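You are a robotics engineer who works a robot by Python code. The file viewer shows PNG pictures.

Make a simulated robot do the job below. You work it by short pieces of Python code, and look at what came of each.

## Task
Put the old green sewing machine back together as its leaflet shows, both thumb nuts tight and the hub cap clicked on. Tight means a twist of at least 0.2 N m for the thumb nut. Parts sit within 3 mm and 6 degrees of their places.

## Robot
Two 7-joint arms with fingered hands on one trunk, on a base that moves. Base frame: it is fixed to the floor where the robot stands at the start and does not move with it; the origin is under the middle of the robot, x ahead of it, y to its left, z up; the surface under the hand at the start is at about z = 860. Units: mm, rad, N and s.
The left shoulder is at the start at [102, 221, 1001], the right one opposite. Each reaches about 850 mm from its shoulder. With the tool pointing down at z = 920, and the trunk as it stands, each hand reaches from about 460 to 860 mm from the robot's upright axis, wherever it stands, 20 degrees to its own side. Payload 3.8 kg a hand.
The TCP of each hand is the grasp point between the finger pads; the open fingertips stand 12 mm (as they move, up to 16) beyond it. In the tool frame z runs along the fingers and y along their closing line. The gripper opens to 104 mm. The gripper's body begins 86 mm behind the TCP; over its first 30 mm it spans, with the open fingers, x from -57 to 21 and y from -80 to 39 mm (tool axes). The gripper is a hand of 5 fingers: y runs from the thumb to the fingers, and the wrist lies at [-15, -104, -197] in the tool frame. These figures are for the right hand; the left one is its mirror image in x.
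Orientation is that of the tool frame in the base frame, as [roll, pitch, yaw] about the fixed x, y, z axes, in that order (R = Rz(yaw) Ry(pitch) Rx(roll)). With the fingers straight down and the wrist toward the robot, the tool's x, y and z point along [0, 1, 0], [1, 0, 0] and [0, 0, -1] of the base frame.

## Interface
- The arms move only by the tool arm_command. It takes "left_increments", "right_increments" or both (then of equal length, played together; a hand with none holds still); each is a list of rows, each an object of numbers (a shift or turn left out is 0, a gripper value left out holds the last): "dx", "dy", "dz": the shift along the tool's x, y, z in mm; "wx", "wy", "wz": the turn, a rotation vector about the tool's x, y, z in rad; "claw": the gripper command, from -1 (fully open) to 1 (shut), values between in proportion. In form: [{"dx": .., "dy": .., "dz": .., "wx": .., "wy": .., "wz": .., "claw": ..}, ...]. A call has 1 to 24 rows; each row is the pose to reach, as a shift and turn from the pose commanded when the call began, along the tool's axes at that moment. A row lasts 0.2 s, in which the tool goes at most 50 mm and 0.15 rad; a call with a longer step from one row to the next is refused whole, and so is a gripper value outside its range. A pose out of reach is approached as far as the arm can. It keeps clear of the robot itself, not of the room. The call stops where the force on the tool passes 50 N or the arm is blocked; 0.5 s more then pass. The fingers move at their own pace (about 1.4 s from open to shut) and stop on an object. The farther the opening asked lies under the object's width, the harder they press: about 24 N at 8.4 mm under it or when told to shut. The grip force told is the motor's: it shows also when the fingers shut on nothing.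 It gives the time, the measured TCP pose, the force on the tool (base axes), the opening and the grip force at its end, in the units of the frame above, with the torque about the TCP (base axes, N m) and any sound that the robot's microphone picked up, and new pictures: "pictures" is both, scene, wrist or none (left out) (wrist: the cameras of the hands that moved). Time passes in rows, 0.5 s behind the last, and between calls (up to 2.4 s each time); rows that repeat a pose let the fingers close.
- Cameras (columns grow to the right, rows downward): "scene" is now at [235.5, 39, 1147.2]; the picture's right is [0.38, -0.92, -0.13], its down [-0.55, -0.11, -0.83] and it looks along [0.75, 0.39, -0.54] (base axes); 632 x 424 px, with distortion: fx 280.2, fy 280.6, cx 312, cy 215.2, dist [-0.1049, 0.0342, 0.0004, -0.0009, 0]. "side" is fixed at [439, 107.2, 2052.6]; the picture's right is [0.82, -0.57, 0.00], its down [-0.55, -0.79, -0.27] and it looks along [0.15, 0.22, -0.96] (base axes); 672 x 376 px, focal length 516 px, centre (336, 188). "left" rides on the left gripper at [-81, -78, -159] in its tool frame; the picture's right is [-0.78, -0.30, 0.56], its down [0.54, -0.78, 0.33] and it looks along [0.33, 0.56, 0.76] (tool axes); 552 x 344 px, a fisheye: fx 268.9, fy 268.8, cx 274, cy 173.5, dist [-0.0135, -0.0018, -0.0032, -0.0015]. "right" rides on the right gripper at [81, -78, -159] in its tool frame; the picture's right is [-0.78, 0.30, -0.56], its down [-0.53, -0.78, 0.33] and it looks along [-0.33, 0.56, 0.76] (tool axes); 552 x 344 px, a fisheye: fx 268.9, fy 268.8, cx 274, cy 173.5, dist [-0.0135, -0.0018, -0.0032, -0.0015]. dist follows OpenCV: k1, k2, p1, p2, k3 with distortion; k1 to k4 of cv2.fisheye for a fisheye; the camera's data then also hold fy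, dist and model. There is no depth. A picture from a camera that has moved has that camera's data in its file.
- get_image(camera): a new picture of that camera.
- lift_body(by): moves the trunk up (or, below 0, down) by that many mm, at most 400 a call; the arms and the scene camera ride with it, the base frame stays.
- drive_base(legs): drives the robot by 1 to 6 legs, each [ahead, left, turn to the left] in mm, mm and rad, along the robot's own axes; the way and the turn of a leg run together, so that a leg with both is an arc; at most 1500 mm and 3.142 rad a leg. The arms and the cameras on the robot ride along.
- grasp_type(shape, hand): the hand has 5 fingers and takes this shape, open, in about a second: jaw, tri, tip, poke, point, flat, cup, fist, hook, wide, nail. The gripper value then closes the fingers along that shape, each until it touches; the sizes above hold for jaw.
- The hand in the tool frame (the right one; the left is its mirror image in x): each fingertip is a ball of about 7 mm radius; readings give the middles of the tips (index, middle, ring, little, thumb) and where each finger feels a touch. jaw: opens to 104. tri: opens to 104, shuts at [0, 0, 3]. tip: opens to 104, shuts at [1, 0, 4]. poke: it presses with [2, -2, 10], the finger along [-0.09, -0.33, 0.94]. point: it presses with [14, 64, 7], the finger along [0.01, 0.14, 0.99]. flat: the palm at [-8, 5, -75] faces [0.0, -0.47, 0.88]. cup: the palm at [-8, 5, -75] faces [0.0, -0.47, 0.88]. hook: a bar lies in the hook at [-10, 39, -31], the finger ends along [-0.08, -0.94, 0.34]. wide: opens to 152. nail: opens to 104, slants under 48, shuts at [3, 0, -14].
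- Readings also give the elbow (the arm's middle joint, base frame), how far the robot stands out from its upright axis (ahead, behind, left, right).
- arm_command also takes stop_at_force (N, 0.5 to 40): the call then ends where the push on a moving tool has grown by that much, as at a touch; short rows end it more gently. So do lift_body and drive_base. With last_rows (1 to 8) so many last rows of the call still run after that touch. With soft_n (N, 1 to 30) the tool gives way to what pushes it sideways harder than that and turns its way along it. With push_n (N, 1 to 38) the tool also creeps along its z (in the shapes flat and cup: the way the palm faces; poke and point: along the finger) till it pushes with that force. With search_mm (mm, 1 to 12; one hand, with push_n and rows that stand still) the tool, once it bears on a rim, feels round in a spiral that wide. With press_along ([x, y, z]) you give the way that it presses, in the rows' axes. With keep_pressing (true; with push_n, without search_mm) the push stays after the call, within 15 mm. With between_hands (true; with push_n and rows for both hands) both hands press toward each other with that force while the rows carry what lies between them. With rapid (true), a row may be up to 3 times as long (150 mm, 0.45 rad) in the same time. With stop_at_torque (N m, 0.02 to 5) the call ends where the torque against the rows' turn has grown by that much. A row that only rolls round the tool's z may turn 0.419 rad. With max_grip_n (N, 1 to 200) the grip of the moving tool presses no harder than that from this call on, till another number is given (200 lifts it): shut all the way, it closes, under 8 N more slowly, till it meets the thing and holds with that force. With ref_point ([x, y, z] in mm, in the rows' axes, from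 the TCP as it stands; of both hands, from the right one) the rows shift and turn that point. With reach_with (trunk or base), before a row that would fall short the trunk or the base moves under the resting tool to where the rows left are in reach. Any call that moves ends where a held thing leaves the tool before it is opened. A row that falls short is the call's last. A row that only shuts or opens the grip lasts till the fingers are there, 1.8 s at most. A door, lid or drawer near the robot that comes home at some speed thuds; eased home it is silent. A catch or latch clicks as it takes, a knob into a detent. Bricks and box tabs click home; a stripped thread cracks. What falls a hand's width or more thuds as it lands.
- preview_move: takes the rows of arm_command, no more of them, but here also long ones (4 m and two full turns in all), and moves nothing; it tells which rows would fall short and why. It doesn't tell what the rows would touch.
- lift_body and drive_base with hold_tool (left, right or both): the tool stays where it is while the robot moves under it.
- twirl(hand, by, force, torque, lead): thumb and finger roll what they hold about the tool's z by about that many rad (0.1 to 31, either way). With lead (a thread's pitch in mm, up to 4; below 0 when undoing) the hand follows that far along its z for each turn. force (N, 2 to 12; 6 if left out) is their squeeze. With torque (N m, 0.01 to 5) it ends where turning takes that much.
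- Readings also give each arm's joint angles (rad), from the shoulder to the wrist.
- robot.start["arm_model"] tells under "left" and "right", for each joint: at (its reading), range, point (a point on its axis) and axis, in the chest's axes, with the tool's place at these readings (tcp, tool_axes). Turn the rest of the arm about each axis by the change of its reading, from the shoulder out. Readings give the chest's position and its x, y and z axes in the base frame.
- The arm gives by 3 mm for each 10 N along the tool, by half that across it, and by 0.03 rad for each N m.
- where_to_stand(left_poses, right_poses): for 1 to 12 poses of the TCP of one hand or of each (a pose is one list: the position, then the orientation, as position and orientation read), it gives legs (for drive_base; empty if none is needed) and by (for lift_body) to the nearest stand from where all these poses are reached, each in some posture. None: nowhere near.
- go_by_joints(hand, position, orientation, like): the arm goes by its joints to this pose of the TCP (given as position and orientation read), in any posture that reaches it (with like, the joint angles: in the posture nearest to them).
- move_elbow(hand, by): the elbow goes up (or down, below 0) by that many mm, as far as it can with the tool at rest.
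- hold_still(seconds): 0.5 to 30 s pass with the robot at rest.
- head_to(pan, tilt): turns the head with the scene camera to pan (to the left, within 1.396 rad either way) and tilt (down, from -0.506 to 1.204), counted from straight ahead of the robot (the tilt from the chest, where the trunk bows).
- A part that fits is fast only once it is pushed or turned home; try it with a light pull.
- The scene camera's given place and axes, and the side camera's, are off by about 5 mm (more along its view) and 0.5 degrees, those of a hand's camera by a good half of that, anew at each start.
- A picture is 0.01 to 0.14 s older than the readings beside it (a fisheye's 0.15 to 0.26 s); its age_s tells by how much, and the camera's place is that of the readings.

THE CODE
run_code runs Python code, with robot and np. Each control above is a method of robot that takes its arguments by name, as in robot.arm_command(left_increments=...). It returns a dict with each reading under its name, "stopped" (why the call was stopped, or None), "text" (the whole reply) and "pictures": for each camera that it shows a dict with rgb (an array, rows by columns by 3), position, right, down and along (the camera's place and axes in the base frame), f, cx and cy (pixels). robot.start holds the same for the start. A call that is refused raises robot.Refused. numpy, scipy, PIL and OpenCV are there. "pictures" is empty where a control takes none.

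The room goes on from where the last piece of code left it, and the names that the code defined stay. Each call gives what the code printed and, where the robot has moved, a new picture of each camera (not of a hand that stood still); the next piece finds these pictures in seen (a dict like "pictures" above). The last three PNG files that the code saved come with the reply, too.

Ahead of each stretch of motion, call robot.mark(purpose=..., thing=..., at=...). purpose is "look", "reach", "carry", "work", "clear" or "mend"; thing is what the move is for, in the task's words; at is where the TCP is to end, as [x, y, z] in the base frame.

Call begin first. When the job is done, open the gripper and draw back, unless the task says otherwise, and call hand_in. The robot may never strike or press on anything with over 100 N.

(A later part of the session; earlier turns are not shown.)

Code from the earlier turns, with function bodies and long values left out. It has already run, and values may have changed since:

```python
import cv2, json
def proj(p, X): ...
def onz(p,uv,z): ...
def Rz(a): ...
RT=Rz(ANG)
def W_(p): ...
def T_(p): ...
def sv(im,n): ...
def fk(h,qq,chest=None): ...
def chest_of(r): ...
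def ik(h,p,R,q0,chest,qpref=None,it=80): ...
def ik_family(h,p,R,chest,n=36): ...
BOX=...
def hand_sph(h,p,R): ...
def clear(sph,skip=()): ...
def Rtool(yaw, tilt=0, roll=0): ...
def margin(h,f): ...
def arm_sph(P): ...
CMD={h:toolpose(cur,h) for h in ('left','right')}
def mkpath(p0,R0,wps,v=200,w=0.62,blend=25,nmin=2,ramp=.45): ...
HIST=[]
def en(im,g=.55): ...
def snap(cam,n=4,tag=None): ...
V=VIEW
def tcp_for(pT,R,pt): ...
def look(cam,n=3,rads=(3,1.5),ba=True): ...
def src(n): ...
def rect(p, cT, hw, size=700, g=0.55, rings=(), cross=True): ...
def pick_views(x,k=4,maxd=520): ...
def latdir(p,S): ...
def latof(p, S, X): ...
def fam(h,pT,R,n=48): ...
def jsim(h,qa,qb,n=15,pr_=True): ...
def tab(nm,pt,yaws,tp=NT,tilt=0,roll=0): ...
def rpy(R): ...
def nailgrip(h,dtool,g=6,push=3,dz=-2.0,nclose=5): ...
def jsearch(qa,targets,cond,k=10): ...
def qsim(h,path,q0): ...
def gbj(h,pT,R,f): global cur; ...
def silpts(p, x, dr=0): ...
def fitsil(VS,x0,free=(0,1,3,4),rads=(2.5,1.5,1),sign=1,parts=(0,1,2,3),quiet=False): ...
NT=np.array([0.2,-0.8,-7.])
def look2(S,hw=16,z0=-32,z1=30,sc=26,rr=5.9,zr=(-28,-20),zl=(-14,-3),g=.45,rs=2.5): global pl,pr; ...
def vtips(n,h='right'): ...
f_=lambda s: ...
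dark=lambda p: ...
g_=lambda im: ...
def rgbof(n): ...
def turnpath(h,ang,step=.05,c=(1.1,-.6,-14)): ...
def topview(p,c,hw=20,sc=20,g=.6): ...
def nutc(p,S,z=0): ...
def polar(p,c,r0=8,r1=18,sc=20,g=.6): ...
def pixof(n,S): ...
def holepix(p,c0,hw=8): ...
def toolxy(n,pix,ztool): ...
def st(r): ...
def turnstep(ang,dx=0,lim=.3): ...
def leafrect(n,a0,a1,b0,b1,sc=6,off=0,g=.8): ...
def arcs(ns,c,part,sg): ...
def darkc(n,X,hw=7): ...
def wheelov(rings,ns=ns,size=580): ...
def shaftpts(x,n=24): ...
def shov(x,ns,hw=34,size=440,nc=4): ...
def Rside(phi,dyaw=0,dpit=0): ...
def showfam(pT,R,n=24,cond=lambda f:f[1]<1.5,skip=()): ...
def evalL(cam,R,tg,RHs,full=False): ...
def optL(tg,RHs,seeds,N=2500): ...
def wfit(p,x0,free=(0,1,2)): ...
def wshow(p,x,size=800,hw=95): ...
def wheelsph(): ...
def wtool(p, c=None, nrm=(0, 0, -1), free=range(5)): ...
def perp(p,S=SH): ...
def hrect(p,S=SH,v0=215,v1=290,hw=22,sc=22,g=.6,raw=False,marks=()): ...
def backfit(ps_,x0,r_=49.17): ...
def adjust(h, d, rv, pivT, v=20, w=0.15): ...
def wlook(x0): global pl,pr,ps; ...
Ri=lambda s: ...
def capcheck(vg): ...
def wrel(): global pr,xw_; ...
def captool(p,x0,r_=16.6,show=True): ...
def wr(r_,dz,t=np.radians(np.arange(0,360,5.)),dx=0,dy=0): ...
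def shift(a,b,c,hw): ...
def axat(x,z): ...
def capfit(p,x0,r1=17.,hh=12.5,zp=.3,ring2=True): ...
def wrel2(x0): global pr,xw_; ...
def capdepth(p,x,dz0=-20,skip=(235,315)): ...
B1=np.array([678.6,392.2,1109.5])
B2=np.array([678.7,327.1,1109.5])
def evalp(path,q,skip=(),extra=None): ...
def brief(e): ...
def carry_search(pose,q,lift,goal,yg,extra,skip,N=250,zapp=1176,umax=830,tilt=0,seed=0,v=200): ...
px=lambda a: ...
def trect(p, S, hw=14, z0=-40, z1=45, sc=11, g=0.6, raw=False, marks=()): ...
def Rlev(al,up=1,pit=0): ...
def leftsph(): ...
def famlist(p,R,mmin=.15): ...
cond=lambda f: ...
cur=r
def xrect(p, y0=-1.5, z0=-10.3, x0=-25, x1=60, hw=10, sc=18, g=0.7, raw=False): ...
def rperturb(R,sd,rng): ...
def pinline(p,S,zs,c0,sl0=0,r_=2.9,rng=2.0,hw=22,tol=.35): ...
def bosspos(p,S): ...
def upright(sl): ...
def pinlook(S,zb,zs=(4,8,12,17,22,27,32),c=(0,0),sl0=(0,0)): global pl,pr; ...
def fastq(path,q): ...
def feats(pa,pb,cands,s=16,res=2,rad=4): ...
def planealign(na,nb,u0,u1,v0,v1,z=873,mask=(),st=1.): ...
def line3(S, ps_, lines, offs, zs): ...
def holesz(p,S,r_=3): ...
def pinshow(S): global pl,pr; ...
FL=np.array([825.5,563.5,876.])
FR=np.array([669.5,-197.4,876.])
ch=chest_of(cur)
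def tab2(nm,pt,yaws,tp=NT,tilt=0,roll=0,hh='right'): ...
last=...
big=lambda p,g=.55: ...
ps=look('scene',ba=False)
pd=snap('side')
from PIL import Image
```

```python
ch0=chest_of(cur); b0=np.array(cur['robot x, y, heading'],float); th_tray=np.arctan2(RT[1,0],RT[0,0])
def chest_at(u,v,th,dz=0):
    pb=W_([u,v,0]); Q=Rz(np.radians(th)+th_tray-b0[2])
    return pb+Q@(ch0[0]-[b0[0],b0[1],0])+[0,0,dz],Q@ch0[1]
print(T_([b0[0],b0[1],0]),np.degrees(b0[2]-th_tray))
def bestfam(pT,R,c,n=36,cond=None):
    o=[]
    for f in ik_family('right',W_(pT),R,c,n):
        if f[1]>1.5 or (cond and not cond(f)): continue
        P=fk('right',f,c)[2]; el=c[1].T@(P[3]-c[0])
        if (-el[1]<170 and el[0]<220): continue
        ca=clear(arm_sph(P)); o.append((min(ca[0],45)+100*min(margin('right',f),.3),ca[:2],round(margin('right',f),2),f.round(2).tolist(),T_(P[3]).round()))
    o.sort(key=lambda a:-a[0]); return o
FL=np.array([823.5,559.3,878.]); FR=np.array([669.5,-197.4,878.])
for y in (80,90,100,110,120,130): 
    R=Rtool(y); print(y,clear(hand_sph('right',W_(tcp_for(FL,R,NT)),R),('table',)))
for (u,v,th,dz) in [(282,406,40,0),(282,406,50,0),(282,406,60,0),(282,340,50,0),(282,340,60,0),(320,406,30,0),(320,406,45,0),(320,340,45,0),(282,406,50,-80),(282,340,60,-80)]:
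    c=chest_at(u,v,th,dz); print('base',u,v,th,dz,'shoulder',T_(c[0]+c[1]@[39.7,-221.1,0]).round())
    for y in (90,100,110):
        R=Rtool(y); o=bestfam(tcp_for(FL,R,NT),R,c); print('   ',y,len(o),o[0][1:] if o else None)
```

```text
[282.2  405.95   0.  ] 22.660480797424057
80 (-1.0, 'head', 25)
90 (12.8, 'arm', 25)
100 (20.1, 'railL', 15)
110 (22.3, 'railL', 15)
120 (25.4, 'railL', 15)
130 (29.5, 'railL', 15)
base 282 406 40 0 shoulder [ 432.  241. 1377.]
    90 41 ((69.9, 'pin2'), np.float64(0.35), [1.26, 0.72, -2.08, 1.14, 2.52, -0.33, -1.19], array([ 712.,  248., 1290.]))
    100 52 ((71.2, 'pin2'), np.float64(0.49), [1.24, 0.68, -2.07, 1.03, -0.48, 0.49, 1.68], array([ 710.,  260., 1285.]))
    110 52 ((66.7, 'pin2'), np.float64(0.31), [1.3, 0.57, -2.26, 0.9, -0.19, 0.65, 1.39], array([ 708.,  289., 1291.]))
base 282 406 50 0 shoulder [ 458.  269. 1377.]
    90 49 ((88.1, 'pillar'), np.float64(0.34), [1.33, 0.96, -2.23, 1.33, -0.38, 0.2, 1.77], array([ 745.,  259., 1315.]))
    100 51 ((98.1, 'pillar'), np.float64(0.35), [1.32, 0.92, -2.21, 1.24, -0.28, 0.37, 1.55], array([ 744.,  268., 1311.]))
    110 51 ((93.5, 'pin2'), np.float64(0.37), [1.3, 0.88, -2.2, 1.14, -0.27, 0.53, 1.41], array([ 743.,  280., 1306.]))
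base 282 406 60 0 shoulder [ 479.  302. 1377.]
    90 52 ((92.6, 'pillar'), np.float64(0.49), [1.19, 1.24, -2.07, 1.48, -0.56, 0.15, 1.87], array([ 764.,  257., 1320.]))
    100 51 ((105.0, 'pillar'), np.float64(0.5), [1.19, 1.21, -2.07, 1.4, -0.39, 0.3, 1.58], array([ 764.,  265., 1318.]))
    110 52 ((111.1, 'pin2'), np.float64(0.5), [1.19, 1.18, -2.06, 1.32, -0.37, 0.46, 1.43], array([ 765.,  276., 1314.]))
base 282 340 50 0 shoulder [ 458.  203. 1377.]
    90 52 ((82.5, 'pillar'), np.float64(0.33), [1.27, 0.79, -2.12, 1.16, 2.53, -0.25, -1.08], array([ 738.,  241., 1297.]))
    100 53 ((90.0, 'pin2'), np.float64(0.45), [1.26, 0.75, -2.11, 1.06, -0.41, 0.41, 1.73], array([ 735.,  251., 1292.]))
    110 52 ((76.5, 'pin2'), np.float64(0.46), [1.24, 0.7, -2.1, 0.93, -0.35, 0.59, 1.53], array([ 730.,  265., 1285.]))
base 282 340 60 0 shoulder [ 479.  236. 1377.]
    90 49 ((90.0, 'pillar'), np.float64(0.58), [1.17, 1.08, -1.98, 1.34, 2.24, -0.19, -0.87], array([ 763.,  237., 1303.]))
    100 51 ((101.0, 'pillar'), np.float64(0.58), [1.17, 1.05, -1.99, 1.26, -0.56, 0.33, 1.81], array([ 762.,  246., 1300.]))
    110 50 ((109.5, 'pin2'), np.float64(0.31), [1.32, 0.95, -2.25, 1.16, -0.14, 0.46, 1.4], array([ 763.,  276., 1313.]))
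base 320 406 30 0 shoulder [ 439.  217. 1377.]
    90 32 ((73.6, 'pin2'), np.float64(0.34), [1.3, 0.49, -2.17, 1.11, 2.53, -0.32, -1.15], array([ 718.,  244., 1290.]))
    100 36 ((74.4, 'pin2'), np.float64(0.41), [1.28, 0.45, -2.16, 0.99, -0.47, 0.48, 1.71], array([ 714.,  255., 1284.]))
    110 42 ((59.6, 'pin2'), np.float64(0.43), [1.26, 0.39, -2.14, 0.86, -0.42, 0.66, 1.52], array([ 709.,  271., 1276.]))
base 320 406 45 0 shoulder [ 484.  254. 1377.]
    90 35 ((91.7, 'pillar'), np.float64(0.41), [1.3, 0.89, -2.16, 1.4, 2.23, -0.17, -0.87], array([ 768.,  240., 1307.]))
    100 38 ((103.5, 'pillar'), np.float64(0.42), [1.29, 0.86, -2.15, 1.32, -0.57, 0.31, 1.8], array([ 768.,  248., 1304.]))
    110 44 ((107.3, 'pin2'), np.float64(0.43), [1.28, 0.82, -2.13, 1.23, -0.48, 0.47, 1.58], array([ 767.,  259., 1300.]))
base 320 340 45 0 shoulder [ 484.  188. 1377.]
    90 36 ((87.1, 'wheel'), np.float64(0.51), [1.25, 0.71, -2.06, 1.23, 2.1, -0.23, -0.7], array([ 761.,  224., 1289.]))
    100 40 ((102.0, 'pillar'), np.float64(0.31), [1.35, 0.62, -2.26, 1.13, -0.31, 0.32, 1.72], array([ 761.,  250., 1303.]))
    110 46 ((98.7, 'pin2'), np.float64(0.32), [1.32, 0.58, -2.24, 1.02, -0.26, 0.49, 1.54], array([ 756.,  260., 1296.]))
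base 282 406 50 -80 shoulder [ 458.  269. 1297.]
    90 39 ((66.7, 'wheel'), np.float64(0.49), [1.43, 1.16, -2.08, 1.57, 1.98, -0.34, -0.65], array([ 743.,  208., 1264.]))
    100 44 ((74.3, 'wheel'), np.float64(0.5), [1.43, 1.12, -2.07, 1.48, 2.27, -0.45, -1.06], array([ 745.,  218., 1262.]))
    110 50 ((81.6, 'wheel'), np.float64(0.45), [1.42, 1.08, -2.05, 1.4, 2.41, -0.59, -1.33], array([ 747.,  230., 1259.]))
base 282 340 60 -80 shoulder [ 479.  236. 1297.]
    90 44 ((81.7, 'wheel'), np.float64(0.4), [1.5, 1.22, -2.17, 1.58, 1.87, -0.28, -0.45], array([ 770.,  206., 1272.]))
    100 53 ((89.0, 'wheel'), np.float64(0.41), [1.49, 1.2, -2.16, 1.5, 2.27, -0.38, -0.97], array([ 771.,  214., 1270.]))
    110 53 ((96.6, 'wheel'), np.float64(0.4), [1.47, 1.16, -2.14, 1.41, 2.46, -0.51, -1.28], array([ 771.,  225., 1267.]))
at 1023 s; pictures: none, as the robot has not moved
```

```python
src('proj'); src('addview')
YS=np.array([673,-152,909.]); BS=np.array([893.7,74.3,907.])
cond=lambda f:f[5]>0.15
for (u,v,th,dz) in [(282,406,42,0),(282,340,45,0),(290,300,48,0),(300,260,50,0)]:
    c=chest_at(u,v,th,dz); print('base',u,v,th,dz,'shoulder',T_(c[0]+c[1]@[39.7,-221.1,0]).round())
    for nm,pt,ys in [('FL',FL,(100,110)),('FR',FR,(0,20,40,60)),('BS',BS,(30,50,70,90)),('B1',B1+[0,0,70],(70,90,110)),('B2',B2+[0,0,70],(70,90,110))]:
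      for y in ys:
        R=Rtool(y); pT=tcp_for(pt,R,NT); o=bestfam(pT,R,c,cond=cond); print('   ',nm,y,clear(hand_sph('right',W_(pT),R),('table','bspool','pin1','pin2'))[:2],len(o),o[0][1:] if o else None)
```

```text
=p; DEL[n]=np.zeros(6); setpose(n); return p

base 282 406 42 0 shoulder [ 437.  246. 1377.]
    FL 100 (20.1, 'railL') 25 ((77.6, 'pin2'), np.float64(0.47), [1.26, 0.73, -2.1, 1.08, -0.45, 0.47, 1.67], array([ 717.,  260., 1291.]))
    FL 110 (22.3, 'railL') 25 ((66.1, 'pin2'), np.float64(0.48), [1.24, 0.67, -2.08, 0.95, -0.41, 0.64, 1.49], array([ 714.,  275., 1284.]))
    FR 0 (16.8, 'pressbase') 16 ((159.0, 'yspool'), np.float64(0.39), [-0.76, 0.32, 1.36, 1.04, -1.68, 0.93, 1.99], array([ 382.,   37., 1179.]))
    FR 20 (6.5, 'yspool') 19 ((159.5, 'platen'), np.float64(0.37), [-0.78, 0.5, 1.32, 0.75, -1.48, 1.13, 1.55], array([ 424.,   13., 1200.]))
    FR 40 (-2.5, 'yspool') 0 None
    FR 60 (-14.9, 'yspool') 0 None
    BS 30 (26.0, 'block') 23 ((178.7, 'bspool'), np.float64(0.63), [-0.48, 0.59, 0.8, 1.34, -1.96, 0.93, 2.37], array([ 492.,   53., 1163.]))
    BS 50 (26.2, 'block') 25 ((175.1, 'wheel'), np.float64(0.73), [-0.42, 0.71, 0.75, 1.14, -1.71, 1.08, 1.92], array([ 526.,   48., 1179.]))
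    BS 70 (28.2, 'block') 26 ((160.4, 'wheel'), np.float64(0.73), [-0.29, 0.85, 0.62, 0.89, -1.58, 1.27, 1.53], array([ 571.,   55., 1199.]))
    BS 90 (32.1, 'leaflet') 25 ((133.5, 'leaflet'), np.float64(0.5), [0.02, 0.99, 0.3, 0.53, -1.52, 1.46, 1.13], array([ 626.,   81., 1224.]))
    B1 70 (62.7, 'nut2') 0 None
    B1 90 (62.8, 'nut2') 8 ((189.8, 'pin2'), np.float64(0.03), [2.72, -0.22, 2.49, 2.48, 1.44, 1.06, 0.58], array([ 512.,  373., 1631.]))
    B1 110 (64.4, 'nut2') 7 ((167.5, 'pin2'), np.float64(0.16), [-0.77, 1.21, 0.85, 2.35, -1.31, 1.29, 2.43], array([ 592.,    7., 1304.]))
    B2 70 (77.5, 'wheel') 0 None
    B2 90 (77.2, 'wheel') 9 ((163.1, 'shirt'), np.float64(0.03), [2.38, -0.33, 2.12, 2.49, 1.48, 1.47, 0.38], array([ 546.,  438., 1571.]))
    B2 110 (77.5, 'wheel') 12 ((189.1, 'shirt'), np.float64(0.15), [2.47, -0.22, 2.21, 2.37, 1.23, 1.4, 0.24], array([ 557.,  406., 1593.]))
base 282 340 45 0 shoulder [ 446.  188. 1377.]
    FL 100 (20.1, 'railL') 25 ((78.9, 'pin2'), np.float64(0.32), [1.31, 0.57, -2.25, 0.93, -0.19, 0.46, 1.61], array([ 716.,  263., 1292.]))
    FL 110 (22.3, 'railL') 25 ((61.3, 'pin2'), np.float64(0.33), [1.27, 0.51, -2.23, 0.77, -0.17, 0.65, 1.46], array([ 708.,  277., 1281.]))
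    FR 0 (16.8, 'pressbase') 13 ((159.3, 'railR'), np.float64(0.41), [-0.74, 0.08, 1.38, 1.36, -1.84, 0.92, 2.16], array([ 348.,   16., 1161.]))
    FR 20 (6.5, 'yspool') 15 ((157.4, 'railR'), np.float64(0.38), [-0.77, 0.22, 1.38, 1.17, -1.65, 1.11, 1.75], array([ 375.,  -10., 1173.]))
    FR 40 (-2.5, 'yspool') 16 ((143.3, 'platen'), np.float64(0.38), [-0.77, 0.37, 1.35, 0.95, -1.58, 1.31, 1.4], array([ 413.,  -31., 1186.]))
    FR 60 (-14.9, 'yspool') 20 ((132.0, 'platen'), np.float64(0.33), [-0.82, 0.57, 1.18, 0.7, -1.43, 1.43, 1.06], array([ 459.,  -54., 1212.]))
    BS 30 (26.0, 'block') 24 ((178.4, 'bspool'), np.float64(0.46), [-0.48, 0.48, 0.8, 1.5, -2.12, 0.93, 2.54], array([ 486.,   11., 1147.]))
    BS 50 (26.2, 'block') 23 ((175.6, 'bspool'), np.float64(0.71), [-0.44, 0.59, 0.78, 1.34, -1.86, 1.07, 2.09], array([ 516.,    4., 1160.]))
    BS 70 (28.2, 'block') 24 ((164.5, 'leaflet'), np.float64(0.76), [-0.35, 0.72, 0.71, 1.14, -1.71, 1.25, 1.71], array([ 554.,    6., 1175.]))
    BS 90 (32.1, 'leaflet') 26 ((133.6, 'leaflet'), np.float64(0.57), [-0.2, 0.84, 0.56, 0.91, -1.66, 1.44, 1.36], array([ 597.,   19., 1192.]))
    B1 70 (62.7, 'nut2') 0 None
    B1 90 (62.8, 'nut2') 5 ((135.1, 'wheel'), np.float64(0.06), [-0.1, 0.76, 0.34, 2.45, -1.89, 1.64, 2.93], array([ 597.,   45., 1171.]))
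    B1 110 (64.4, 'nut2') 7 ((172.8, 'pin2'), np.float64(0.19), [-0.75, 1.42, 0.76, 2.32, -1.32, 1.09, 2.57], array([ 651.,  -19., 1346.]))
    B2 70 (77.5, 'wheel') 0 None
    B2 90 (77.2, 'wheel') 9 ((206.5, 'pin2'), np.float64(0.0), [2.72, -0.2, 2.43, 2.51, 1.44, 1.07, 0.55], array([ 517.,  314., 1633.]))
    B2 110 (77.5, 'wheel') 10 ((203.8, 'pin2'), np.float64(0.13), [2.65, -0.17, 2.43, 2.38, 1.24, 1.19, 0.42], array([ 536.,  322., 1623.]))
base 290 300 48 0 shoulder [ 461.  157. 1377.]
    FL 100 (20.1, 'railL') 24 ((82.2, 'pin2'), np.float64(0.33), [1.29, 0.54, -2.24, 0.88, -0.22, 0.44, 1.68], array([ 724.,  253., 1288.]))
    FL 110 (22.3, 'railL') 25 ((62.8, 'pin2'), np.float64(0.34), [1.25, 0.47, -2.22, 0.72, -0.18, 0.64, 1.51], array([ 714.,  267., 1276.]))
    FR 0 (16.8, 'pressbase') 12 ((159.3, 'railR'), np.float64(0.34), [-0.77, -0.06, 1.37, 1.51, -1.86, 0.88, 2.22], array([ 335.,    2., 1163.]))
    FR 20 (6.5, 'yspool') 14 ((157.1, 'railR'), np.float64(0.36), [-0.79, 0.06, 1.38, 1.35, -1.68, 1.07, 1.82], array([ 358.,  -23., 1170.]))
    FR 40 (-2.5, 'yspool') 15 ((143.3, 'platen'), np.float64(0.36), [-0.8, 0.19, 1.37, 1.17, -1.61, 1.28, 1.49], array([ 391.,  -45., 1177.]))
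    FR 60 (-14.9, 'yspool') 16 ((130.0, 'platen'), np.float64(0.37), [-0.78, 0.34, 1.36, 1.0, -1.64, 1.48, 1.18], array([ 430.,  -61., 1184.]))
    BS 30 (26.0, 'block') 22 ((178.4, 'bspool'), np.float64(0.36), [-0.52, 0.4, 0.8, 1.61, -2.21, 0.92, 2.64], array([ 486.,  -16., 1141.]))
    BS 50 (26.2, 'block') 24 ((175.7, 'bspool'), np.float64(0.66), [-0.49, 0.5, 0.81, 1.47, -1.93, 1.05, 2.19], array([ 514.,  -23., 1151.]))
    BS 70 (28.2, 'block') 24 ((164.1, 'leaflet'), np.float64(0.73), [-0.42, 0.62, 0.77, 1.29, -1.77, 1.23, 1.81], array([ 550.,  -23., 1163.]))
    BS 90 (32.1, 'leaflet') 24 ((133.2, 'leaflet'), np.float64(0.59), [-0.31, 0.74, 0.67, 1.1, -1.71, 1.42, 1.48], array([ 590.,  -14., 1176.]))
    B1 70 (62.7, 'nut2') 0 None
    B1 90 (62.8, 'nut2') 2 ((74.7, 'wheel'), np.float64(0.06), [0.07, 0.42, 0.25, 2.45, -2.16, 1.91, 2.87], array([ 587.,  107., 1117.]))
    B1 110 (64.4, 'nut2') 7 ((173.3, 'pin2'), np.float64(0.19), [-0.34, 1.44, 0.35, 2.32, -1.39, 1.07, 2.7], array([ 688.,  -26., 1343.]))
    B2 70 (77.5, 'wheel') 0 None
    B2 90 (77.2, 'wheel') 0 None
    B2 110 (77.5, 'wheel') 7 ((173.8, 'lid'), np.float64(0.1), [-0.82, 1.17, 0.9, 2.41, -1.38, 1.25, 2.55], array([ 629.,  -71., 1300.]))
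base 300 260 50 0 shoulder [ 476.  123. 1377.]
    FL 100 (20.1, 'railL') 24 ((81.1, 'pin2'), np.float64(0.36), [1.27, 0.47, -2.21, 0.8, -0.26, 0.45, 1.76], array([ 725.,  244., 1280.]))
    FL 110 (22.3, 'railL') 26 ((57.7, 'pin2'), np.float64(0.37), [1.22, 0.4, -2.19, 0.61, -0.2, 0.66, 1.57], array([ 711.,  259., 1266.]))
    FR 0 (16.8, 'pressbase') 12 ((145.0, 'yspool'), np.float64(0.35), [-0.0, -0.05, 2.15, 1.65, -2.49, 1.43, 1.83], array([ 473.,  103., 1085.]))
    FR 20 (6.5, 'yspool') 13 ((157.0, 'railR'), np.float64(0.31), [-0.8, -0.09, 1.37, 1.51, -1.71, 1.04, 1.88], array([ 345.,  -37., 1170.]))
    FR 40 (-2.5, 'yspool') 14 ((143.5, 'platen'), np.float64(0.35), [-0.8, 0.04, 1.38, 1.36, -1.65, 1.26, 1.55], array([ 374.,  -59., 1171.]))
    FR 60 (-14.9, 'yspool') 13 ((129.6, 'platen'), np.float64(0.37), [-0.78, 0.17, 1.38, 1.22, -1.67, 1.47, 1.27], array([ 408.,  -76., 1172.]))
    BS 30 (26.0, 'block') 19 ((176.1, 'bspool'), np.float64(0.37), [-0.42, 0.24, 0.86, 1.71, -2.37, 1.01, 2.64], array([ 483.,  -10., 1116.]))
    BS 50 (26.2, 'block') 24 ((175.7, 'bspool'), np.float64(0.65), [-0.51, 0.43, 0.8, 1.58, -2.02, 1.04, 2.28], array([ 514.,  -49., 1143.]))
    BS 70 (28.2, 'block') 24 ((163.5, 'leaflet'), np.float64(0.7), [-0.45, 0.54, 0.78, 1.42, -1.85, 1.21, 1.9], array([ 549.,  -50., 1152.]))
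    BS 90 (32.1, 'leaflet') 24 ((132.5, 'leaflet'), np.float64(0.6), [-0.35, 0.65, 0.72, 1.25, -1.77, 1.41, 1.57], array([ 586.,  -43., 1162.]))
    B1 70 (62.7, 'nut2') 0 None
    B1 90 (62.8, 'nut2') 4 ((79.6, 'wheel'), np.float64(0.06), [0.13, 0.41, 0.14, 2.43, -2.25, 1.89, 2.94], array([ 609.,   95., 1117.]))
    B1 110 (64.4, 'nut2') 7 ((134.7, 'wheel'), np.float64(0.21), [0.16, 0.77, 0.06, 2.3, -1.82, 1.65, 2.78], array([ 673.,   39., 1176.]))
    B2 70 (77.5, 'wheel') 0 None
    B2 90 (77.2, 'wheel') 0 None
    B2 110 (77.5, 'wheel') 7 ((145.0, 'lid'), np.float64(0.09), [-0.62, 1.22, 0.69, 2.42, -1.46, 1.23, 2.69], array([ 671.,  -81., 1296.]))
at 1023 s; pictures: none, as the robot has not moved
```

```python
seenh={}
for r in [robot.start]+list(HIST):
    if 'chest position' in r and 'robot x, y, heading' in r:
        b=r['robot x, y, heading']; c=chest_of(r); loc=Rz(-b[2])@(c[0]-[b[0],b[1],0]); Rl=Rz(-b[2])@c[1]
        key=int(round(loc[2]/15))
        if key not in seenh: seenh[key]=(loc.round(1),np.degrees(np.arcsin(-Rl[2,0])).round(1),r['clock'],r.get('trunk travel left (down, up)'),r.get('stands out'))
for k in sorted(seenh): print(seenh[k])
print(len(HIST))
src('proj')
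```

```text
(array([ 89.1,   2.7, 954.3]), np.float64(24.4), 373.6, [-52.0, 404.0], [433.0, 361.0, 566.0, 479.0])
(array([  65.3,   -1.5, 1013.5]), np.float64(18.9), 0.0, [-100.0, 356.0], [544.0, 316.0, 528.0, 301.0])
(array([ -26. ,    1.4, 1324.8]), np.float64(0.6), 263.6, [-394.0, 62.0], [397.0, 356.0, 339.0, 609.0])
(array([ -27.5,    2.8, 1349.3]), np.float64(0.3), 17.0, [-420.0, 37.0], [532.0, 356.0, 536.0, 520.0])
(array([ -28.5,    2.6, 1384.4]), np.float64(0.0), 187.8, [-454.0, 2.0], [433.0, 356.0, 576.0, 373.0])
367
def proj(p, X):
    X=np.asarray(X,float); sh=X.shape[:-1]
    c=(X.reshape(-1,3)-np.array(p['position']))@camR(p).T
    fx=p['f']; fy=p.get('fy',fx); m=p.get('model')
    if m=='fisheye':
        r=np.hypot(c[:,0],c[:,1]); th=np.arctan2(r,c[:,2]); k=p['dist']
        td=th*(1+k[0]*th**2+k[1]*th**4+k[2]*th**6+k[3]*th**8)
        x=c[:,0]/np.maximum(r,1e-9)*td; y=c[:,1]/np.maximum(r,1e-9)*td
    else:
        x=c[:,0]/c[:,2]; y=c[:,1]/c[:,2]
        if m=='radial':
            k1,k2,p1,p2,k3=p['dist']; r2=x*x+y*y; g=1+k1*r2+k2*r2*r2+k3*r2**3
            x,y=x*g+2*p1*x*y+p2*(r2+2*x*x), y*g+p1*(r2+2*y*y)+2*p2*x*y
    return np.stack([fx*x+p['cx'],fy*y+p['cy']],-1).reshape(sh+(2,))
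at 1023 s; pictures: none, as the robot has not moved
```

```python
def seqsim(u,v,th,dz,ypin=110,yFL=105,verbose=False):
    global ch
    c=chest_at(u,v,th,dz); ch=c
    try:
        q=np.array(cur['right_joint angles']); p,R=CMD['right']
        # lifted pose, ridden along with the base
        pl_=p+[0,0,75]; q,o=ik('right',pl_,R,q,ch0)
        t_,R_,P,A=fk('right',q,c); pose=(t_,R_); res=[]
        legs=[('FL',[([790,540,1170],yFL),([823,559,1020],yFL),([823,559,871],yFL)]),
              ('pin1',[([823,559,1000],yFL),([790,470,1160],yFL),([700,400,1205],ypin),([679,392,1190],ypin),([679,392,1135],ypin)]),
              ('FR',[([679,392,1205],ypin),([760,230,1200],95),([760,0,1050],45),([669,-197,940],0),([669,-197,871],0)]),
              ('pin2',[([669,-197,960],0),([780,40,1030],55),([800,215,1130],102),([720,320,1200],ypin),([679,327,1190],ypin),([679,327,1135],ypin)]),
              ('BS',[([679,327,1205],ypin),([800,220,1180],100),([894,74,980],75),([894,74,905],75)]),
              ('pin1',[([894,74,990],75),([815,215,1130],102),([730,370,1235],ypin),([679,392,1220],ypin),([679,392,1150],ypin)]),
              ('YS',[([679,392,1215],ypin),([760,230,1205],95),([760,0,1050],50),([673,-152,970],20),([673,-152,905],20)]),
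              ('pin2',[([673,-152,990],20),([780,40,1060],60),([800,215,1160],102),([720,320,1235],ypin),([679,327,1220],ypin),([679,327,1150],ypin)])]
        for nm,wp in legs:
            path=mkpath(*pose,[(W_(a),Rtool(y)) for a,y in wp],v=220,w=.62,blend=25)
            Q,ok,mg,ca,stp=qsim('right',path,q); q=Q[-1]; pose=path[-1]
            res.append('%s ok%d mg%.2f/%.2f ca%.0f st%.2f q2 %.2f'%(nm,ok,mg,margin('right',q),ca,stp,Q[:,1].max())+(' '+str(q.round(2)) if verbose else ''))
        return res
    finally: ch=ch0
import time
for s_ in [(282,406,32,0),(282,406,30,-55),(282,406,34,-55),(282,350,36,-55),(282,350,38,0)]:
    t0=time.time(); print(s_); 
    for l in seqsim(*s_,verbose=True): print('   ',l)
print(time.time()-t0)
```

```text
(282, 406, 32, 0)
    FL ok1 mg0.43/0.67 ca13 st0.15 q2 1.43 [ 0.93  0.42 -1.29  0.71 -1.25  0.88  1.76]
    pin1 ok1 mg0.30/0.31 ca20 st0.15 q2 1.52 [ 1.15  1.51 -1.29  2.21 -1.21  0.99  2.31]
    FR ok1 mg0.03/0.03 ca147 st0.15 q2 2.36 [ 1.92  2.35 -2.54  1.13 -0.57  0.42  1.78]
    pin2 ok1 mg0.05/0.27 ca146 st0.18 q2 2.36 [ 1.32  1.73 -1.49  2.24 -1.09  1.03  2.1 ]
    BS ok1 mg0.26/0.66 ca160 st0.18 q2 1.78 [ 0.94  1.24 -1.86  0.69 -0.13  1.    1.15]
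    pin1 ok1 mg0.30/0.30 ca155 st0.17 q2 1.68 [ 1.48  1.52 -1.57  2.21 -1.18  1.01  2.32]
    YS ok1 mg0.10/0.13 ca141 st0.10 q2 2.46 [ 1.91  2.44 -2.34  1.28 -0.9   0.67  1.76]
    pin2 ok1 mg0.09/0.27 ca140 st0.13 q2 2.48 [ 1.56  1.74 -1.66  2.25 -1.1   1.1   2.14]
(282, 406, 30, -55)
    FL ok1 mg0.43/0.88 ca-4 st0.14 q2 1.42 [ 1.    0.5  -1.32  0.91 -1.31  0.92  1.93]
    pin1 ok1 mg0.32/0.32 ca0 st0.14 q2 1.46 [ 1.25  1.46 -1.21  2.19 -1.15  1.13  2.38]
    FR ok1 mg0.17/0.21 ca146 st0.12 q2 2.40 [ 1.73  2.35 -2.35  1.33 -0.75  0.41  2.03]
    pin2 ok1 mg0.16/0.29 ca147 st0.14 q2 2.41 [ 1.39  1.68 -1.37  2.23 -1.03  1.17  2.18]
    BS ok1 mg0.29/0.82 ca161 st0.15 q2 1.70 [ 1.06  1.37 -1.74  0.9  -0.41  0.99  1.34]
    pin1 ok1 mg0.33/0.33 ca151 st0.14 q2 1.65 [ 1.49  1.46 -1.4   2.19 -1.11  1.15  2.39]
    YS ok1 mg0.09/0.13 ca142 st0.11 q2 2.47 [ 1.77  2.44 -2.2   1.44 -0.96  0.69  1.91]
    pin2 ok1 mg0.08/0.29 ca141 st0.13 q2 2.49 [ 1.55  1.68 -1.47  2.22 -1.02  1.22  2.21]
(282, 406, 34, -55)
    FL ok1 mg0.43/1.00 ca1 st0.14 q2 1.42 [ 0.97  0.63 -1.32  1.03 -1.31  0.87  1.98]
    pin1 ok1 mg0.27/0.27 ca6 st0.13 q2 1.58 [ 1.24  1.58 -1.21  2.25 -1.12  1.1   2.37]
    FR ok1 mg0.05/0.09 ca147 st0.12 q2 2.51 [ 1.76  2.47 -2.31  1.31 -0.83  0.47  2.03]
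    pin2 ok1 mg0.04/0.24 ca148 st0.13 q2 2.52 [ 1.42  1.81 -1.4   2.28 -1.01  1.16  2.17]
    BS ok1 mg0.24/0.60 ca161 st0.16 q2 1.82 [ 1.18  1.46 -1.97  0.96 -0.28  0.96  1.27]
    pin1 ok1 mg0.27/0.27 ca151 st0.17 q2 1.77 [ 1.52  1.58 -1.44  2.24 -1.1   1.14  2.39]
    YS ok1 mg0.01/0.05 ca143 st0.15 q2 2.56 [ 1.72  2.51 -2.19  1.42 -0.88  0.69  1.84]
    pin2 ok1 mg0.01/0.24 ca141 st0.13 q2 2.56 [ 1.38  1.81 -1.32  2.27 -0.98  1.19  2.18]
(282, 350, 36, -55)
    FL ok1 mg0.43/0.84 ca-0 st0.14 q2 1.42 [ 1.01  0.49 -1.31  0.87 -1.32  0.88  1.99]
    pin1 ok1 mg0.30/0.30 ca5 st0.14 q2 1.43 [ 1.27  1.43 -1.22  2.21 -1.23  1.08  2.54]
    FR ok1 mg0.01/0.06 ca147 st0.14 q2 2.56 [ 1.6   2.51 -2.35  1.55 -0.76  0.26  2.08]
    pin2 ok1 mg0.01/0.23 ca143 st0.15 q2 2.56 [ 1.14  1.69 -1.13  2.28 -1.07  1.07  2.32]
    BS ok1 mg0.24/0.88 ca161 st0.12 q2 1.82 [ 0.97  1.53 -1.69  1.16 -0.41  0.82  1.41]
    pin1 ok1 mg0.31/0.31 ca151 st0.12 q2 1.77 [ 1.24  1.43 -1.14  2.21 -1.21  1.12  2.55]
    YS ok1 mg0.01/0.07 ca138 st0.19 q2 2.56 [ 1.47  2.49 -2.26  1.65 -0.58  0.44  1.73]
    pin2 ok1 mg0.01/0.24 ca137 st0.15 q2 2.56 [ 0.77  1.73 -0.73  2.28 -0.99  1.06  2.31]
(282, 350, 38, 0)
    FL ok1 mg0.43/0.62 ca22 st0.16 q2 1.43 [ 0.94  0.41 -1.27  0.65 -1.25  0.84  1.81]
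    pin1 ok1 mg0.28/0.29 ca26 st0.16 q2 1.50 [ 1.16  1.49 -1.3   2.23 -1.3   0.94  2.48]
    FR ok1 mg0.01/0.02 ca145 st0.14 q2 2.56 [ 1.81  2.55 -2.47  1.37 -0.75  0.3   1.94]
    pin2 ok1 mg0.01/0.22 ca142 st0.16 q2 2.56 [ 1.27  1.73 -1.45  2.29 -1.16  0.95  2.26]
    BS ok1 mg0.21/0.51 ca160 st0.21 q2 1.84 [ 1.09  1.41 -2.05  1.01 -0.05  0.8   1.15]
    pin1 ok1 mg0.28/0.28 ca156 st0.23 q2 1.78 [ 1.44  1.5  -1.53  2.23 -1.26  0.96  2.49]
    YS ok1 mg0.01/0.04 ca138 st0.20 q2 2.56 [ 1.69  2.53 -2.39  1.5  -0.67  0.46  1.68]
    pin2 ok1 mg0.01/0.21 ca136 st0.16 q2 2.56 [ 1.04  1.75 -1.18  2.3  -1.1   0.95  2.26]
0.33971309661865234
at 1023 s; pictures: none, as the robot has not moved
```

```python
def legsim(pose,q,wp):
    path=mkpath(*pose,[(W_(a),Rtool(y)) for a,y in wp],v=220,w=.62,blend=25)
    Q,ok,mg,ca,stp=qsim('right',path,q); q=Q[-1]
    return path[-1],q,'ok%d mg%.2f/%.2f ca%.0f st%.2f q2 %.2f '%(ok,mg,margin('right',q),ca,stp,Q[:,1].max())+str(q.round(2))
def seq2(u,v,th,dz,ypin=112,yFL=105):
    global ch
    ch=chest_at(u,v,th,dz); print((u,v,th,dz),'shoulder',T_(ch[0]+ch[1]@[39.7,-221.1,0]).round())
    try:
        R=Rtool(yFL); pT=np.array([823,559,871.]); o=[a for a in bestfam(pT,R,ch,n=72,cond=lambda f:f[5]>.15) if a[1][0]>45]
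        if not o: print('  FL none'); return
        a=min(o,key=lambda a:a[4][2]); print('  FL',len(o),a[1:]); q=np.array(a[3]); pose=(W_(pT),R)
        pose,q,s=legsim(pose,q,[([823,559,1000],yFL),([790,470,1160],yFL),([700,400,1205],ypin),([679,392,1190],ypin),([679,392,1135],ypin)]); print('  pin1',s)
        R=Rtool(0); pT=np.array([669,-197,871.]); o=bestfam(pT,R,ch,n=72,cond=lambda f:f[5]>.15 and f[2]>0); a=o[0]; print('  FR',a[1:]); q=np.array(a[3]); pose=(W_(pT),R)
        for nm,wp in [('pin2',[([669,-197,960],0),([790,40,1010],60),([815,215,1105],109),([740,325,1185],ypin),([679,327,1190],ypin),([679,327,1135],ypin)]),
              ('BS',[([679,327,1195],ypin),([740,325,1190],ypin),([830,200,1120],105),([894,74,980],75),([894,74,905],75)]),
              ('pin1',[([894,74,990],75),([825,215,1130],109),([750,370,1225],ypin),([679,392,1225],ypin),([679,392,1150],ypin)]),
              ('YS',[([679,392,1205],ypin),([750,370,1205],ypin),([825,215,1130],109),([790,20,1030],60),([673,-152,970],20),([673,-152,905],20)]),
              ('pin2',[([673,-152,990],20),([790,40,1040],65),([825,215,1130],109),([750,320,1225],ypin),([679,327,1225],ypin),([679,327,1150],ypin)])]:
            pose,q,s=legsim(pose,q,wp); print('  ',nm,s)
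    finally: ch=ch0
for s_ in [(282,406,22.7,0),(282,406,30,0),(282,406,33,0),(282,406,36,0),(282,370,35,0),(282,340,38,0),(282,406,30,-55),(282,406,27,-55),(282,360,32,-55)]: seq2(*s_)
```

```text
(282, 406, 22.7, 0) shoulder [ 376.  204. 1377.]
  FL none
(282, 406, 30, 0) shoulder [ 401.  217. 1377.]
  FL 1 ((46.8, 'pin2'), np.float64(0.08), [1.3, 0.23, -2.49, 0.62, 0.11, 0.73, 1.35], array([ 661.,  308., 1277.]))
  pin1 ok1 mg0.01/0.01 ca56 st0.16 q2 1.37 [ 2.36  1.35 -2.56  2.16 -1.02  0.87  2.18]
  FR ((163.2, 'railR'), np.float64(0.33), [-0.83, 0.53, 0.97, 1.14, -1.54, 0.74, 2.16], array([ 341.,  -11., 1203.]))
   pin2 ok1 mg0.10/0.31 ca144 st0.15 q2 1.61 [-0.54  1.37  0.47  2.2  -1.23  1.23  2.15]
   BS ok0 mg0.01/0.01 ca170 st0.37 q2 1.88 [-1.14  1.8   0.17  1.07  0.07  0.61  1.02]
   pin1 ok0 mg0.01/0.08 ca153 st0.29 q2 2.56 [-0.38  2.48 -0.05  2.17  0.1   0.59  1.33]
   YS ok1 mg0.04/0.53 ca123 st0.16 q2 2.53 [ 0.39  1.72 -2.04  1.28  1.2   0.78  0.63]
   pin2 ok1 mg0.11/0.20 ca127 st0.16 q2 2.46 [-0.18  2.37 -0.29  2.21 -0.07  0.69  1.32]
(282, 406, 33, 0) shoulder [ 411.  224. 1377.]
  FL 6 ((46.1, 'pin2'), np.float64(0.49), [1.22, 0.43, -2.08, 0.75, -0.41, 0.69, 1.55], array([ 677.,  279., 1268.]))
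  pin1 ok1 mg0.01/0.01 ca55 st0.17 q2 1.52 [ 2.39  1.5  -2.56  2.21 -1.13  0.95  2.24]
  FR ((163.3, 'railR'), np.float64(0.3), [-0.85, 0.48, 1.03, 1.13, -1.52, 0.76, 2.12], array([ 348.,   -4., 1202.]))
   pin2 ok1 mg0.08/0.27 ca145 st0.15 q2 1.46 [-0.74  1.27  0.69  2.24 -1.26  1.27  2.16]
   BS ok1 mg0.26/0.68 ca161 st0.42 q2 1.48 [ 0.19  1.13 -0.4   0.71 -1.01  1.13  1.39]
   pin1 ok1 mg0.19/0.25 ca155 st0.30 q2 2.37 [-0.28  2.31 -0.1   2.21 -0.2   0.59  1.57]
   YS ok1 mg0.09/0.09 ca123 st0.18 q2 2.35 [ 0.85  1.77 -2.48  1.27  1.15  0.78  0.64]
   pin2 ok1 mg0.14/0.27 ca128 st0.17 q2 2.34 [-0.    2.24 -0.42  2.25 -0.3   0.7   1.49]
(282, 406, 36, 0) shoulder [ 420.  231. 1377.]
  FL 9 ((47.0, 'pin2'), np.float64(0.75), [1.12, 0.56, -1.82, 0.86, -0.73, 0.68, 1.68], array([ 686.,  260., 1257.]))
  pin1 ok1 mg0.26/0.27 ca55 st0.14 q2 1.64 [ 1.95  1.63 -2.09  2.25 -1.2   1.01  2.28]
  FR ((162.5, 'yspool'), np.float64(0.33), [-0.82, 0.41, 1.14, 1.11, -1.58, 0.82, 2.08], array([ 357.,   11., 1193.]))
   pin2 ok1 mg0.14/0.24 ca146 st0.15 q2 1.32 [-0.76  1.14  0.76  2.28 -1.32  1.35  2.18]
   BS ok1 mg0.23/0.73 ca161 st0.21 q2 1.32 [-0.05  1.09 -0.04  0.76 -1.16  1.17  1.42]
   pin1 ok1 mg0.25/0.26 ca154 st0.26 q2 1.55 [-0.86  1.49  0.78  2.25 -1.2   1.07  2.31]
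   YS ok1 mg0.11/0.24 ca134 st0.15 q2 1.55 [-0.91  0.41  1.13  1.26 -1.48  0.99  1.88]
   pin2 ok1 mg0.08/0.23 ca136 st0.16 q2 1.38 [-0.84  1.18  0.86  2.28 -1.26  1.33  2.19]
(282, 370, 35, 0) shoulder [ 417.  192. 1377.]
  FL 3 ((47.0, 'pin2'), np.float64(0.23), [1.27, 0.31, -2.33, 0.64, -0.07, 0.69, 1.46], array([ 674.,  288., 1273.]))
  pin1 ok1 mg0.01/0.01 ca58 st0.16 q2 1.40 [ 2.37  1.39 -2.56  2.2  -1.1   0.84  2.3 ]
  FR ((161.5, 'railR'), np.float64(0.32), [-0.83, 0.33, 1.1, 1.3, -1.7, 0.78, 2.23], array([ 330.,  -13., 1186.]))
   pin2 ok1 mg0.15/0.26 ca144 st0.14 q2 1.49 [-0.55  1.29  0.5   2.25 -1.31  1.23  2.26]
   BS ok1 mg0.25/0.86 ca161 st0.15 q2 1.49 [-0.05  1.04  0.    0.9  -1.28  1.13  1.55]
   pin1 ok1 mg0.31/0.31 ca160 st0.18 q2 1.79 [-0.6   1.79  0.44  2.2  -1.04  0.84  2.29]
   YS ok1 mg0.24/0.33 ca133 st0.15 q2 1.80 [-0.82  0.3   1.16  1.43 -1.68  1.04  2.  ]
   pin2 ok1 mg0.21/0.25 ca135 st0.16 q2 1.51 [-0.47  1.26  0.48  2.26 -1.31  1.3   2.3 ]
(282, 340, 38, 0) shoulder [ 426.  170. 1377.]
  FL 2 ((45.8, 'pin2'), np.float64(0.15), [1.27, 0.27, -2.42, 0.58, 0.05, 0.69, 1.45], array([ 673.,  286., 1271.]))
  pin1 ok1 mg0.01/0.01 ca58 st0.16 q2 1.37 [ 2.36  1.35 -2.56  2.2  -1.12  0.79  2.38]
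  FR ((160.4, 'railR'), np.float64(0.33), [-0.82, 0.2, 1.15, 1.41, -1.8, 0.8, 2.28], array([ 322.,  -18., 1177.]))
   pin2 ok1 mg0.18/0.24 ca144 st0.14 q2 1.46 [-0.47  1.27  0.43  2.27 -1.37  1.22  2.35]
   BS ok1 mg0.23/0.86 ca160 st0.14 q2 1.47 [-0.2   0.95  0.25  1.03 -1.44  1.15  1.65]
   pin1 ok1 mg0.30/0.31 ca163 st0.19 q2 1.92 [-0.49  1.92  0.29  2.2  -0.94  0.71  2.29]
   YS ok1 mg0.31/0.40 ca133 st0.27 q2 1.92 [-0.76  0.16  1.25  1.54 -1.8   1.1   2.03]
   pin2 ok1 mg0.23/0.23 ca135 st0.15 q2 1.42 [-0.31  1.16  0.36  2.28 -1.42  1.36  2.39]
(282, 406, 30, -55) shoulder [ 401.  217. 1322.]
  FL 4 ((47.2, 'pin2'), np.float64(0.31), [1.42, 0.42, -2.26, 0.91, -0.3, 0.67, 1.59], array([ 684.,  267., 1262.]))
  pin1 ok1 mg0.01/0.01 ca55 st0.14 q2 1.37 [ 2.53  1.37 -2.55  2.18 -0.96  0.99  2.24]
  FR ((157.7, 'railR'), np.float64(0.34), [-0.81, 0.45, 1.16, 1.33, -1.75, 0.92, 2.3], array([ 323.,   -0., 1141.]))
   pin2 ok1 mg0.20/0.30 ca146 st0.14 q2 1.63 [-0.51  1.4   0.61  2.21 -1.14  1.33  2.23]
   BS ok0 mg0.01/0.01 ca169 st0.45 q2 1.89 [-1.14  1.86  0.15  1.01  0.07  0.82  1.12]
   pin1 ok0 mg0.01/0.18 ca158 st0.36 q2 2.44 [-0.21  2.39 -0.01  2.17 -0.13  0.72  1.61]
   YS ok1 mg0.15/0.38 ca125 st0.17 q2 2.42 [ 0.87  2.02 -2.18  1.44  0.66  0.59  0.9 ]
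   pin2 ok1 mg0.21/0.27 ca130 st0.18 q2 2.36 [ 0.04  2.29 -0.29  2.21 -0.25  0.84  1.57]
(282, 406, 27, -55) shoulder [ 391.  211. 1322.]
  FL 1 ((45.2, 'pin2'), np.float64(0.0), [1.48, 0.23, -2.56, 0.81, 0.13, 0.71, 1.41], array([ 668.,  295., 1273.]))
  pin1 ok1 mg0.01/0.01 ca54 st0.14 q2 1.22 [ 2.49  1.22 -2.56  2.13 -0.84  0.92  2.16]
  FR ((157.6, 'railR'), np.float64(0.36), [-0.8, 0.5, 1.09, 1.34, -1.76, 0.9, 2.33], array([ 317.,   -8., 1142.]))
   pin2 ok1 mg0.21/0.34 ca146 st0.19 q2 1.82 [-0.32  1.56  0.35  2.17 -1.04  1.21  2.17]
   BS ok0 mg0.01/0.01 ca170 st0.35 q2 1.94 [-1.14  1.91  0.18  1.04  0.05  0.77  1.12]
   pin1 ok0 mg0.01/0.11 ca158 st0.22 q2 2.49 [-0.3   2.45  0.07  2.13 -0.05  0.73  1.55]
   YS ok1 mg0.09/0.53 ca125 st0.15 q2 2.48 [ 0.72  1.96 -2.04  1.44  0.71  0.58  0.89]
   pin2 ok1 mg0.20/0.26 ca130 st0.17 q2 2.37 [-0.08  2.31 -0.16  2.17 -0.22  0.84  1.55]
(282, 360, 32, -55) shoulder [ 407.  176. 1322.]
  FL none
at 1023 s; pictures: none, as the robot has not moved
```

```python
for s_ in [(282,406,37.5,0),(282,406,39,0)]: seq2(*s_)
pl=look('left',ba=False)
def ridden(p,dth):
    Q=Rz(np.radians(dth)); o=np.array([b0[0],b0[1],0]); q=dict(p)
    q['position']=o+Q@(np.array(p['position'])-o)
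    for k in('right','down','along'): q[k]=Q@np.array(p[k])
    return q
for dth in (0,14):
    q=ridden(pl,dth); print(dth,T_(q['position']).round())
    for B in (B1,B2): print('   ',[proj(q,W_(B+[0,0,z])).round().tolist() for z in (0,64,80,100,120)])
    Q=Rz(np.radians(dth)); o=np.array([b0[0],b0[1],0]); S=leftsph(); S[:,:3]=(S[:,:3]-o)@Q.T+o; print('   clear',clear(S))
sv(pl) if False else None
Image.fromarray(np.clip(pl['rgb'],0,255).astype(np.uint8)).resize((1104,688),Image.LANCZOS).save('l.png')
```

```text
(282, 406, 37.5, 0) shoulder [ 424.  234. 1377.]
  FL 11 ((48.3, 'pin2'), np.float64(0.84), [1.08, 0.62, -1.73, 0.9, -0.83, 0.68, 1.73], array([ 690.,  253., 1253.]))
  pin1 ok1 mg0.24/0.25 ca56 st0.13 q2 1.68 [ 1.77  1.67 -1.91  2.27 -1.2   1.01  2.28]
  FR ((161.8, 'yspool'), np.float64(0.35), [-0.81, 0.38, 1.19, 1.09, -1.61, 0.85, 2.06], array([ 362.,   18., 1189.]))
   pin2 ok1 mg0.16/0.22 ca147 st0.15 q2 1.26 [-0.77  1.08  0.79  2.29 -1.34  1.39  2.18]
   BS ok1 mg0.21/0.75 ca161 st0.18 q2 1.26 [-0.13  1.05  0.12  0.78 -1.23  1.2   1.43]
   pin1 ok1 mg0.23/0.24 ca152 st0.22 q2 1.49 [-0.83  1.42  0.77  2.27 -1.24  1.11  2.32]
   YS ok1 mg0.15/0.27 ca134 st0.14 q2 1.49 [-0.88  0.38  1.19  1.25 -1.52  1.03  1.87]
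   pin2 ok1 mg0.12/0.21 ca137 st0.16 q2 1.32 [-0.82  1.11  0.87  2.3  -1.29  1.38  2.2 ]
(282, 406, 39, 0) shoulder [ 429.  238. 1377.]
  FL 13 ((49.3, 'pin2'), np.float64(0.91), [1.03, 0.67, -1.63, 0.95, -0.93, 0.69, 1.78], array([ 692.,  246., 1248.]))
  pin1 ok1 mg0.22/0.23 ca57 st0.13 q2 1.73 [ 1.59  1.72 -1.75  2.29 -1.19  0.99  2.27]
  FR ((162.1, 'yspool'), np.float64(0.31), [-0.84, 0.37, 1.19, 1.08, -1.56, 0.83, 2.04], array([ 365.,   18., 1194.]))
   pin2 ok1 mg0.12/0.20 ca147 st0.15 q2 1.22 [-0.86  1.05  0.87  2.31 -1.33  1.38  2.17]
   BS ok1 mg0.19/0.77 ca161 st0.20 q2 1.22 [-0.22  1.07  0.16  0.8  -1.18  1.18  1.42]
   pin1 ok1 mg0.22/0.22 ca152 st0.22 q2 1.44 [-0.93  1.37  0.88  2.29 -1.25  1.13  2.33]
   YS ok1 mg0.09/0.22 ca134 st0.14 q2 1.44 [-0.93  0.37  1.17  1.23 -1.46  1.    1.85]
   pin2 ok1 mg0.06/0.20 ca136 st0.16 q2 1.28 [-0.93  1.09  0.97  2.32 -1.27  1.36  2.19]
view L556
 tcp [ 574.25  300.99 1002.47] cmd-act [ 0.71 -0.66 -0.97] tilt [ 150.94 -598.64] pts 11 crv 0
0 [ 444.  359. 1139.]
    [[95.0, 111.0], [71.0, 41.0], [67.0, 24.0], [63.0, 3.0], [59.0, -16.0]]
    [[164.0, 80.0], [144.0, 11.0], [140.0, -5.0], [136.0, -25.0], [132.0, -44.0]]
   clear (26.2, 'wheel', 15)
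14 [ 450.  400. 1139.]
    [[201.0, 69.0], [183.0, -2.0], [179.0, -20.0], [174.0, -40.0], [170.0, -59.0]]
    [[274.0, 50.0], [260.0, -19.0], [257.0, -35.0], [252.0, -55.0], [248.0, -74.0]]
   clear (22.7, 'pillar', 15)
at 1023 s; pictures: l.png
```

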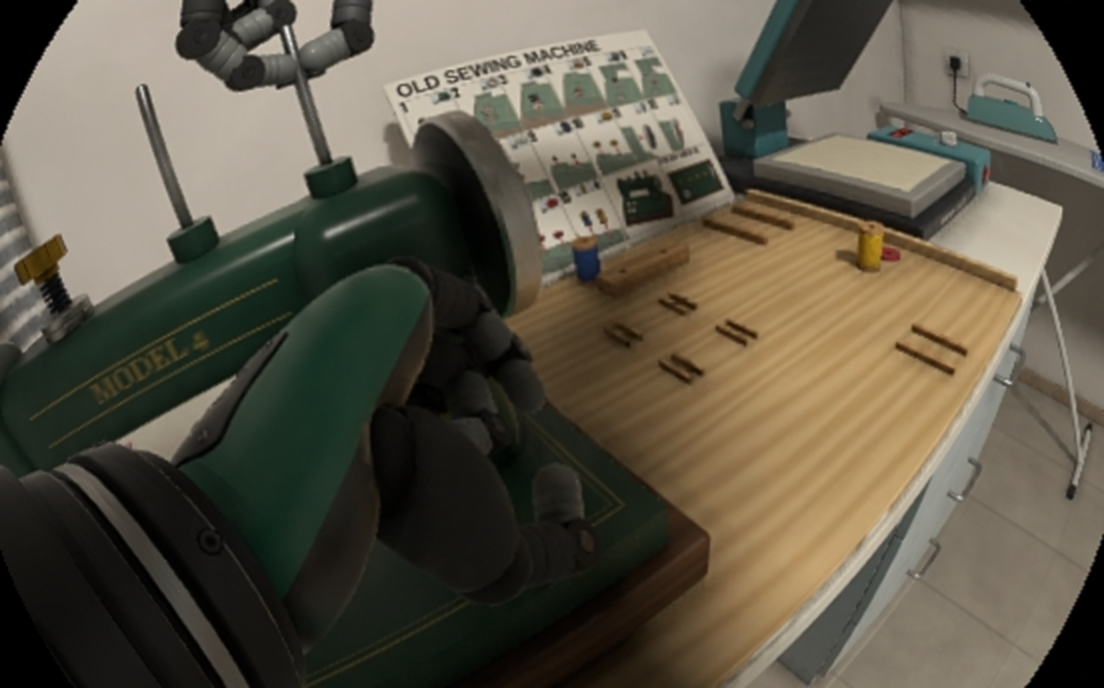

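```python
DTH=14.8
poly=np.array([(0,228),(50,220),(88,228),(135,170),(160,145),(195,129),(215,133),(250,165),(272,195),(270,230),(292,240),(297,280),(260,305),(200,290),(170,344),(0,344)],np.float32)
pL,RL=CMD['left']; camL=np.array(pl['position']); o_=np.array([b0[0],b0[1],0])
res=[]
for du in (-40,-25,-10):
 for dv in (0,25,50):
  for dz in (45,60,75,90):
   for yw in (0,6,12,18):
    Q=Rz(np.radians(yw)); d=W_([du,dv,dz]); p1=camL+Q@(pL-camL)+d; R1=Q@RL
    c=dict(pl); c['position']=camL+d
    for k in('right','down','along'): c[k]=Q@np.array(pl[k])
    c=ridden(c,DTH)
    X=np.array([B+[0,s,z] for B in(B1,B2) for s in(-16,16) for z in(-3,30,64,118)]); uv=proj(c,W_(X))
    m=min(uv[:,1].min(),min(-cv2.pointPolygonTest(poly,(float(a),float(b)),True) for a,b in uv))
    q,ok=ik('left',p1,R1,np.array(cur['left_joint angles']),ch0); S=np.vstack([hand_sph('left',p1,R1),arm_sph(fk('left',q,ch0)[2])]); cl=1e9
    for a in np.linspace(0,DTH,4):
        S2=S.copy(); S2[:,:3]=(S[:,:3]-o_)@Rz(np.radians(a)).T+o_; cl=min(cl,clear(S2)[0])
    res.append((min(m,10)+min(cl,40)/2-np.linalg.norm(p1-pL)/30,du,dv,dz,yw,round(m),cl,ok,round(margin('left',q),2),T_(c['position']).round(),q.round(2)))
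res.sort(key=lambda a:-a[0])
for r_ in res[:8]: print(r_[1:])
```

```text
(-25, 0, 90, 12, 10, 55.8, True, np.float64(0.23), array([ 426.,  396., 1229.]), array([-0.35,  0.11, -0.89,  2.29,  0.01, -0.83,  0.31]))
(-10, 25, 90, 6, 10, 47.5, True, np.float64(0.25), array([ 434.,  424., 1229.]), array([-0.19,  0.18, -0.85,  2.26,  0.24, -0.87,  0.28]))
(-40, 0, 90, 12, 11, 68.3, True, np.float64(0.19), array([ 412.,  392., 1229.]), array([-0.4 ,  0.13, -0.9 ,  2.32, -0.01, -0.81,  0.31]))
(-10, 0, 90, 12, 10, 44.4, True, np.float64(0.26), array([ 441.,  400., 1229.]), array([-0.3 ,  0.08, -0.88,  2.25,  0.04, -0.84,  0.31]))
(-25, 25, 90, 6, 11, 59.1, True, np.float64(0.21), array([ 420.,  420., 1229.]), array([-0.23,  0.2 , -0.86,  2.3 ,  0.22, -0.86,  0.28]))
(-10, 50, 90, 0, 11, 52.2, True, np.float64(0.25), array([ 428.,  448., 1229.]), array([-0.08,  0.28, -0.85,  2.26,  0.44, -0.86,  0.24]))
(-40, 25, 90, 6, 12, 71.8, True, np.float64(0.17), array([ 405.,  416., 1229.]), array([-0.28,  0.23, -0.87,  2.34,  0.19, -0.84,  0.28]))
(-25, 50, 90, 0, 12, 64.8, True, np.float64(0.21), array([ 413.,  444., 1229.]), array([-0.12,  0.31, -0.85,  2.31,  0.42, -0.86,  0.24]))
at 1023 s; pictures: none, as the robot has not moved
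```

```python
ims=[]
for z in (250,800):
    im=rect(pd,[400,450,z],700,size=850,g=.6)
    k=849/2/700
    def px(u,v): return (int(424.5-k*(v-450)),int(424.5-k*(u-400)))
    cv2.circle(im,px(282,406),int(380*k),(255,0,0),1); cv2.circle(im,px(282,406),4,(255,0,0),-1)
    cv2.line(im,px(492,-300),px(492,830),(0,255,255),1)
    ims.append(im)
Image.fromarray(np.hstack(ims)).save('a.png')
for uv in [(920/2,490/2),(820/2,680/2),(775/2,660/2)]:
    print([T_(onz(pl,uv,z)).round() for z in (0,400,830)])
```

```text
[array([ 639., -739.,    0.]), array([ 570., -353.,  400.]), array([497.,  62., 830.])]
[array([ 524., -126.,    0.]), array([496.,  44., 400.]), array([466., 228., 830.])]
[array([635., -95.,   0.]), array([568.,  64., 400.]), array([496., 236., 830.])]
at 1023 s; pictures: a.png
```

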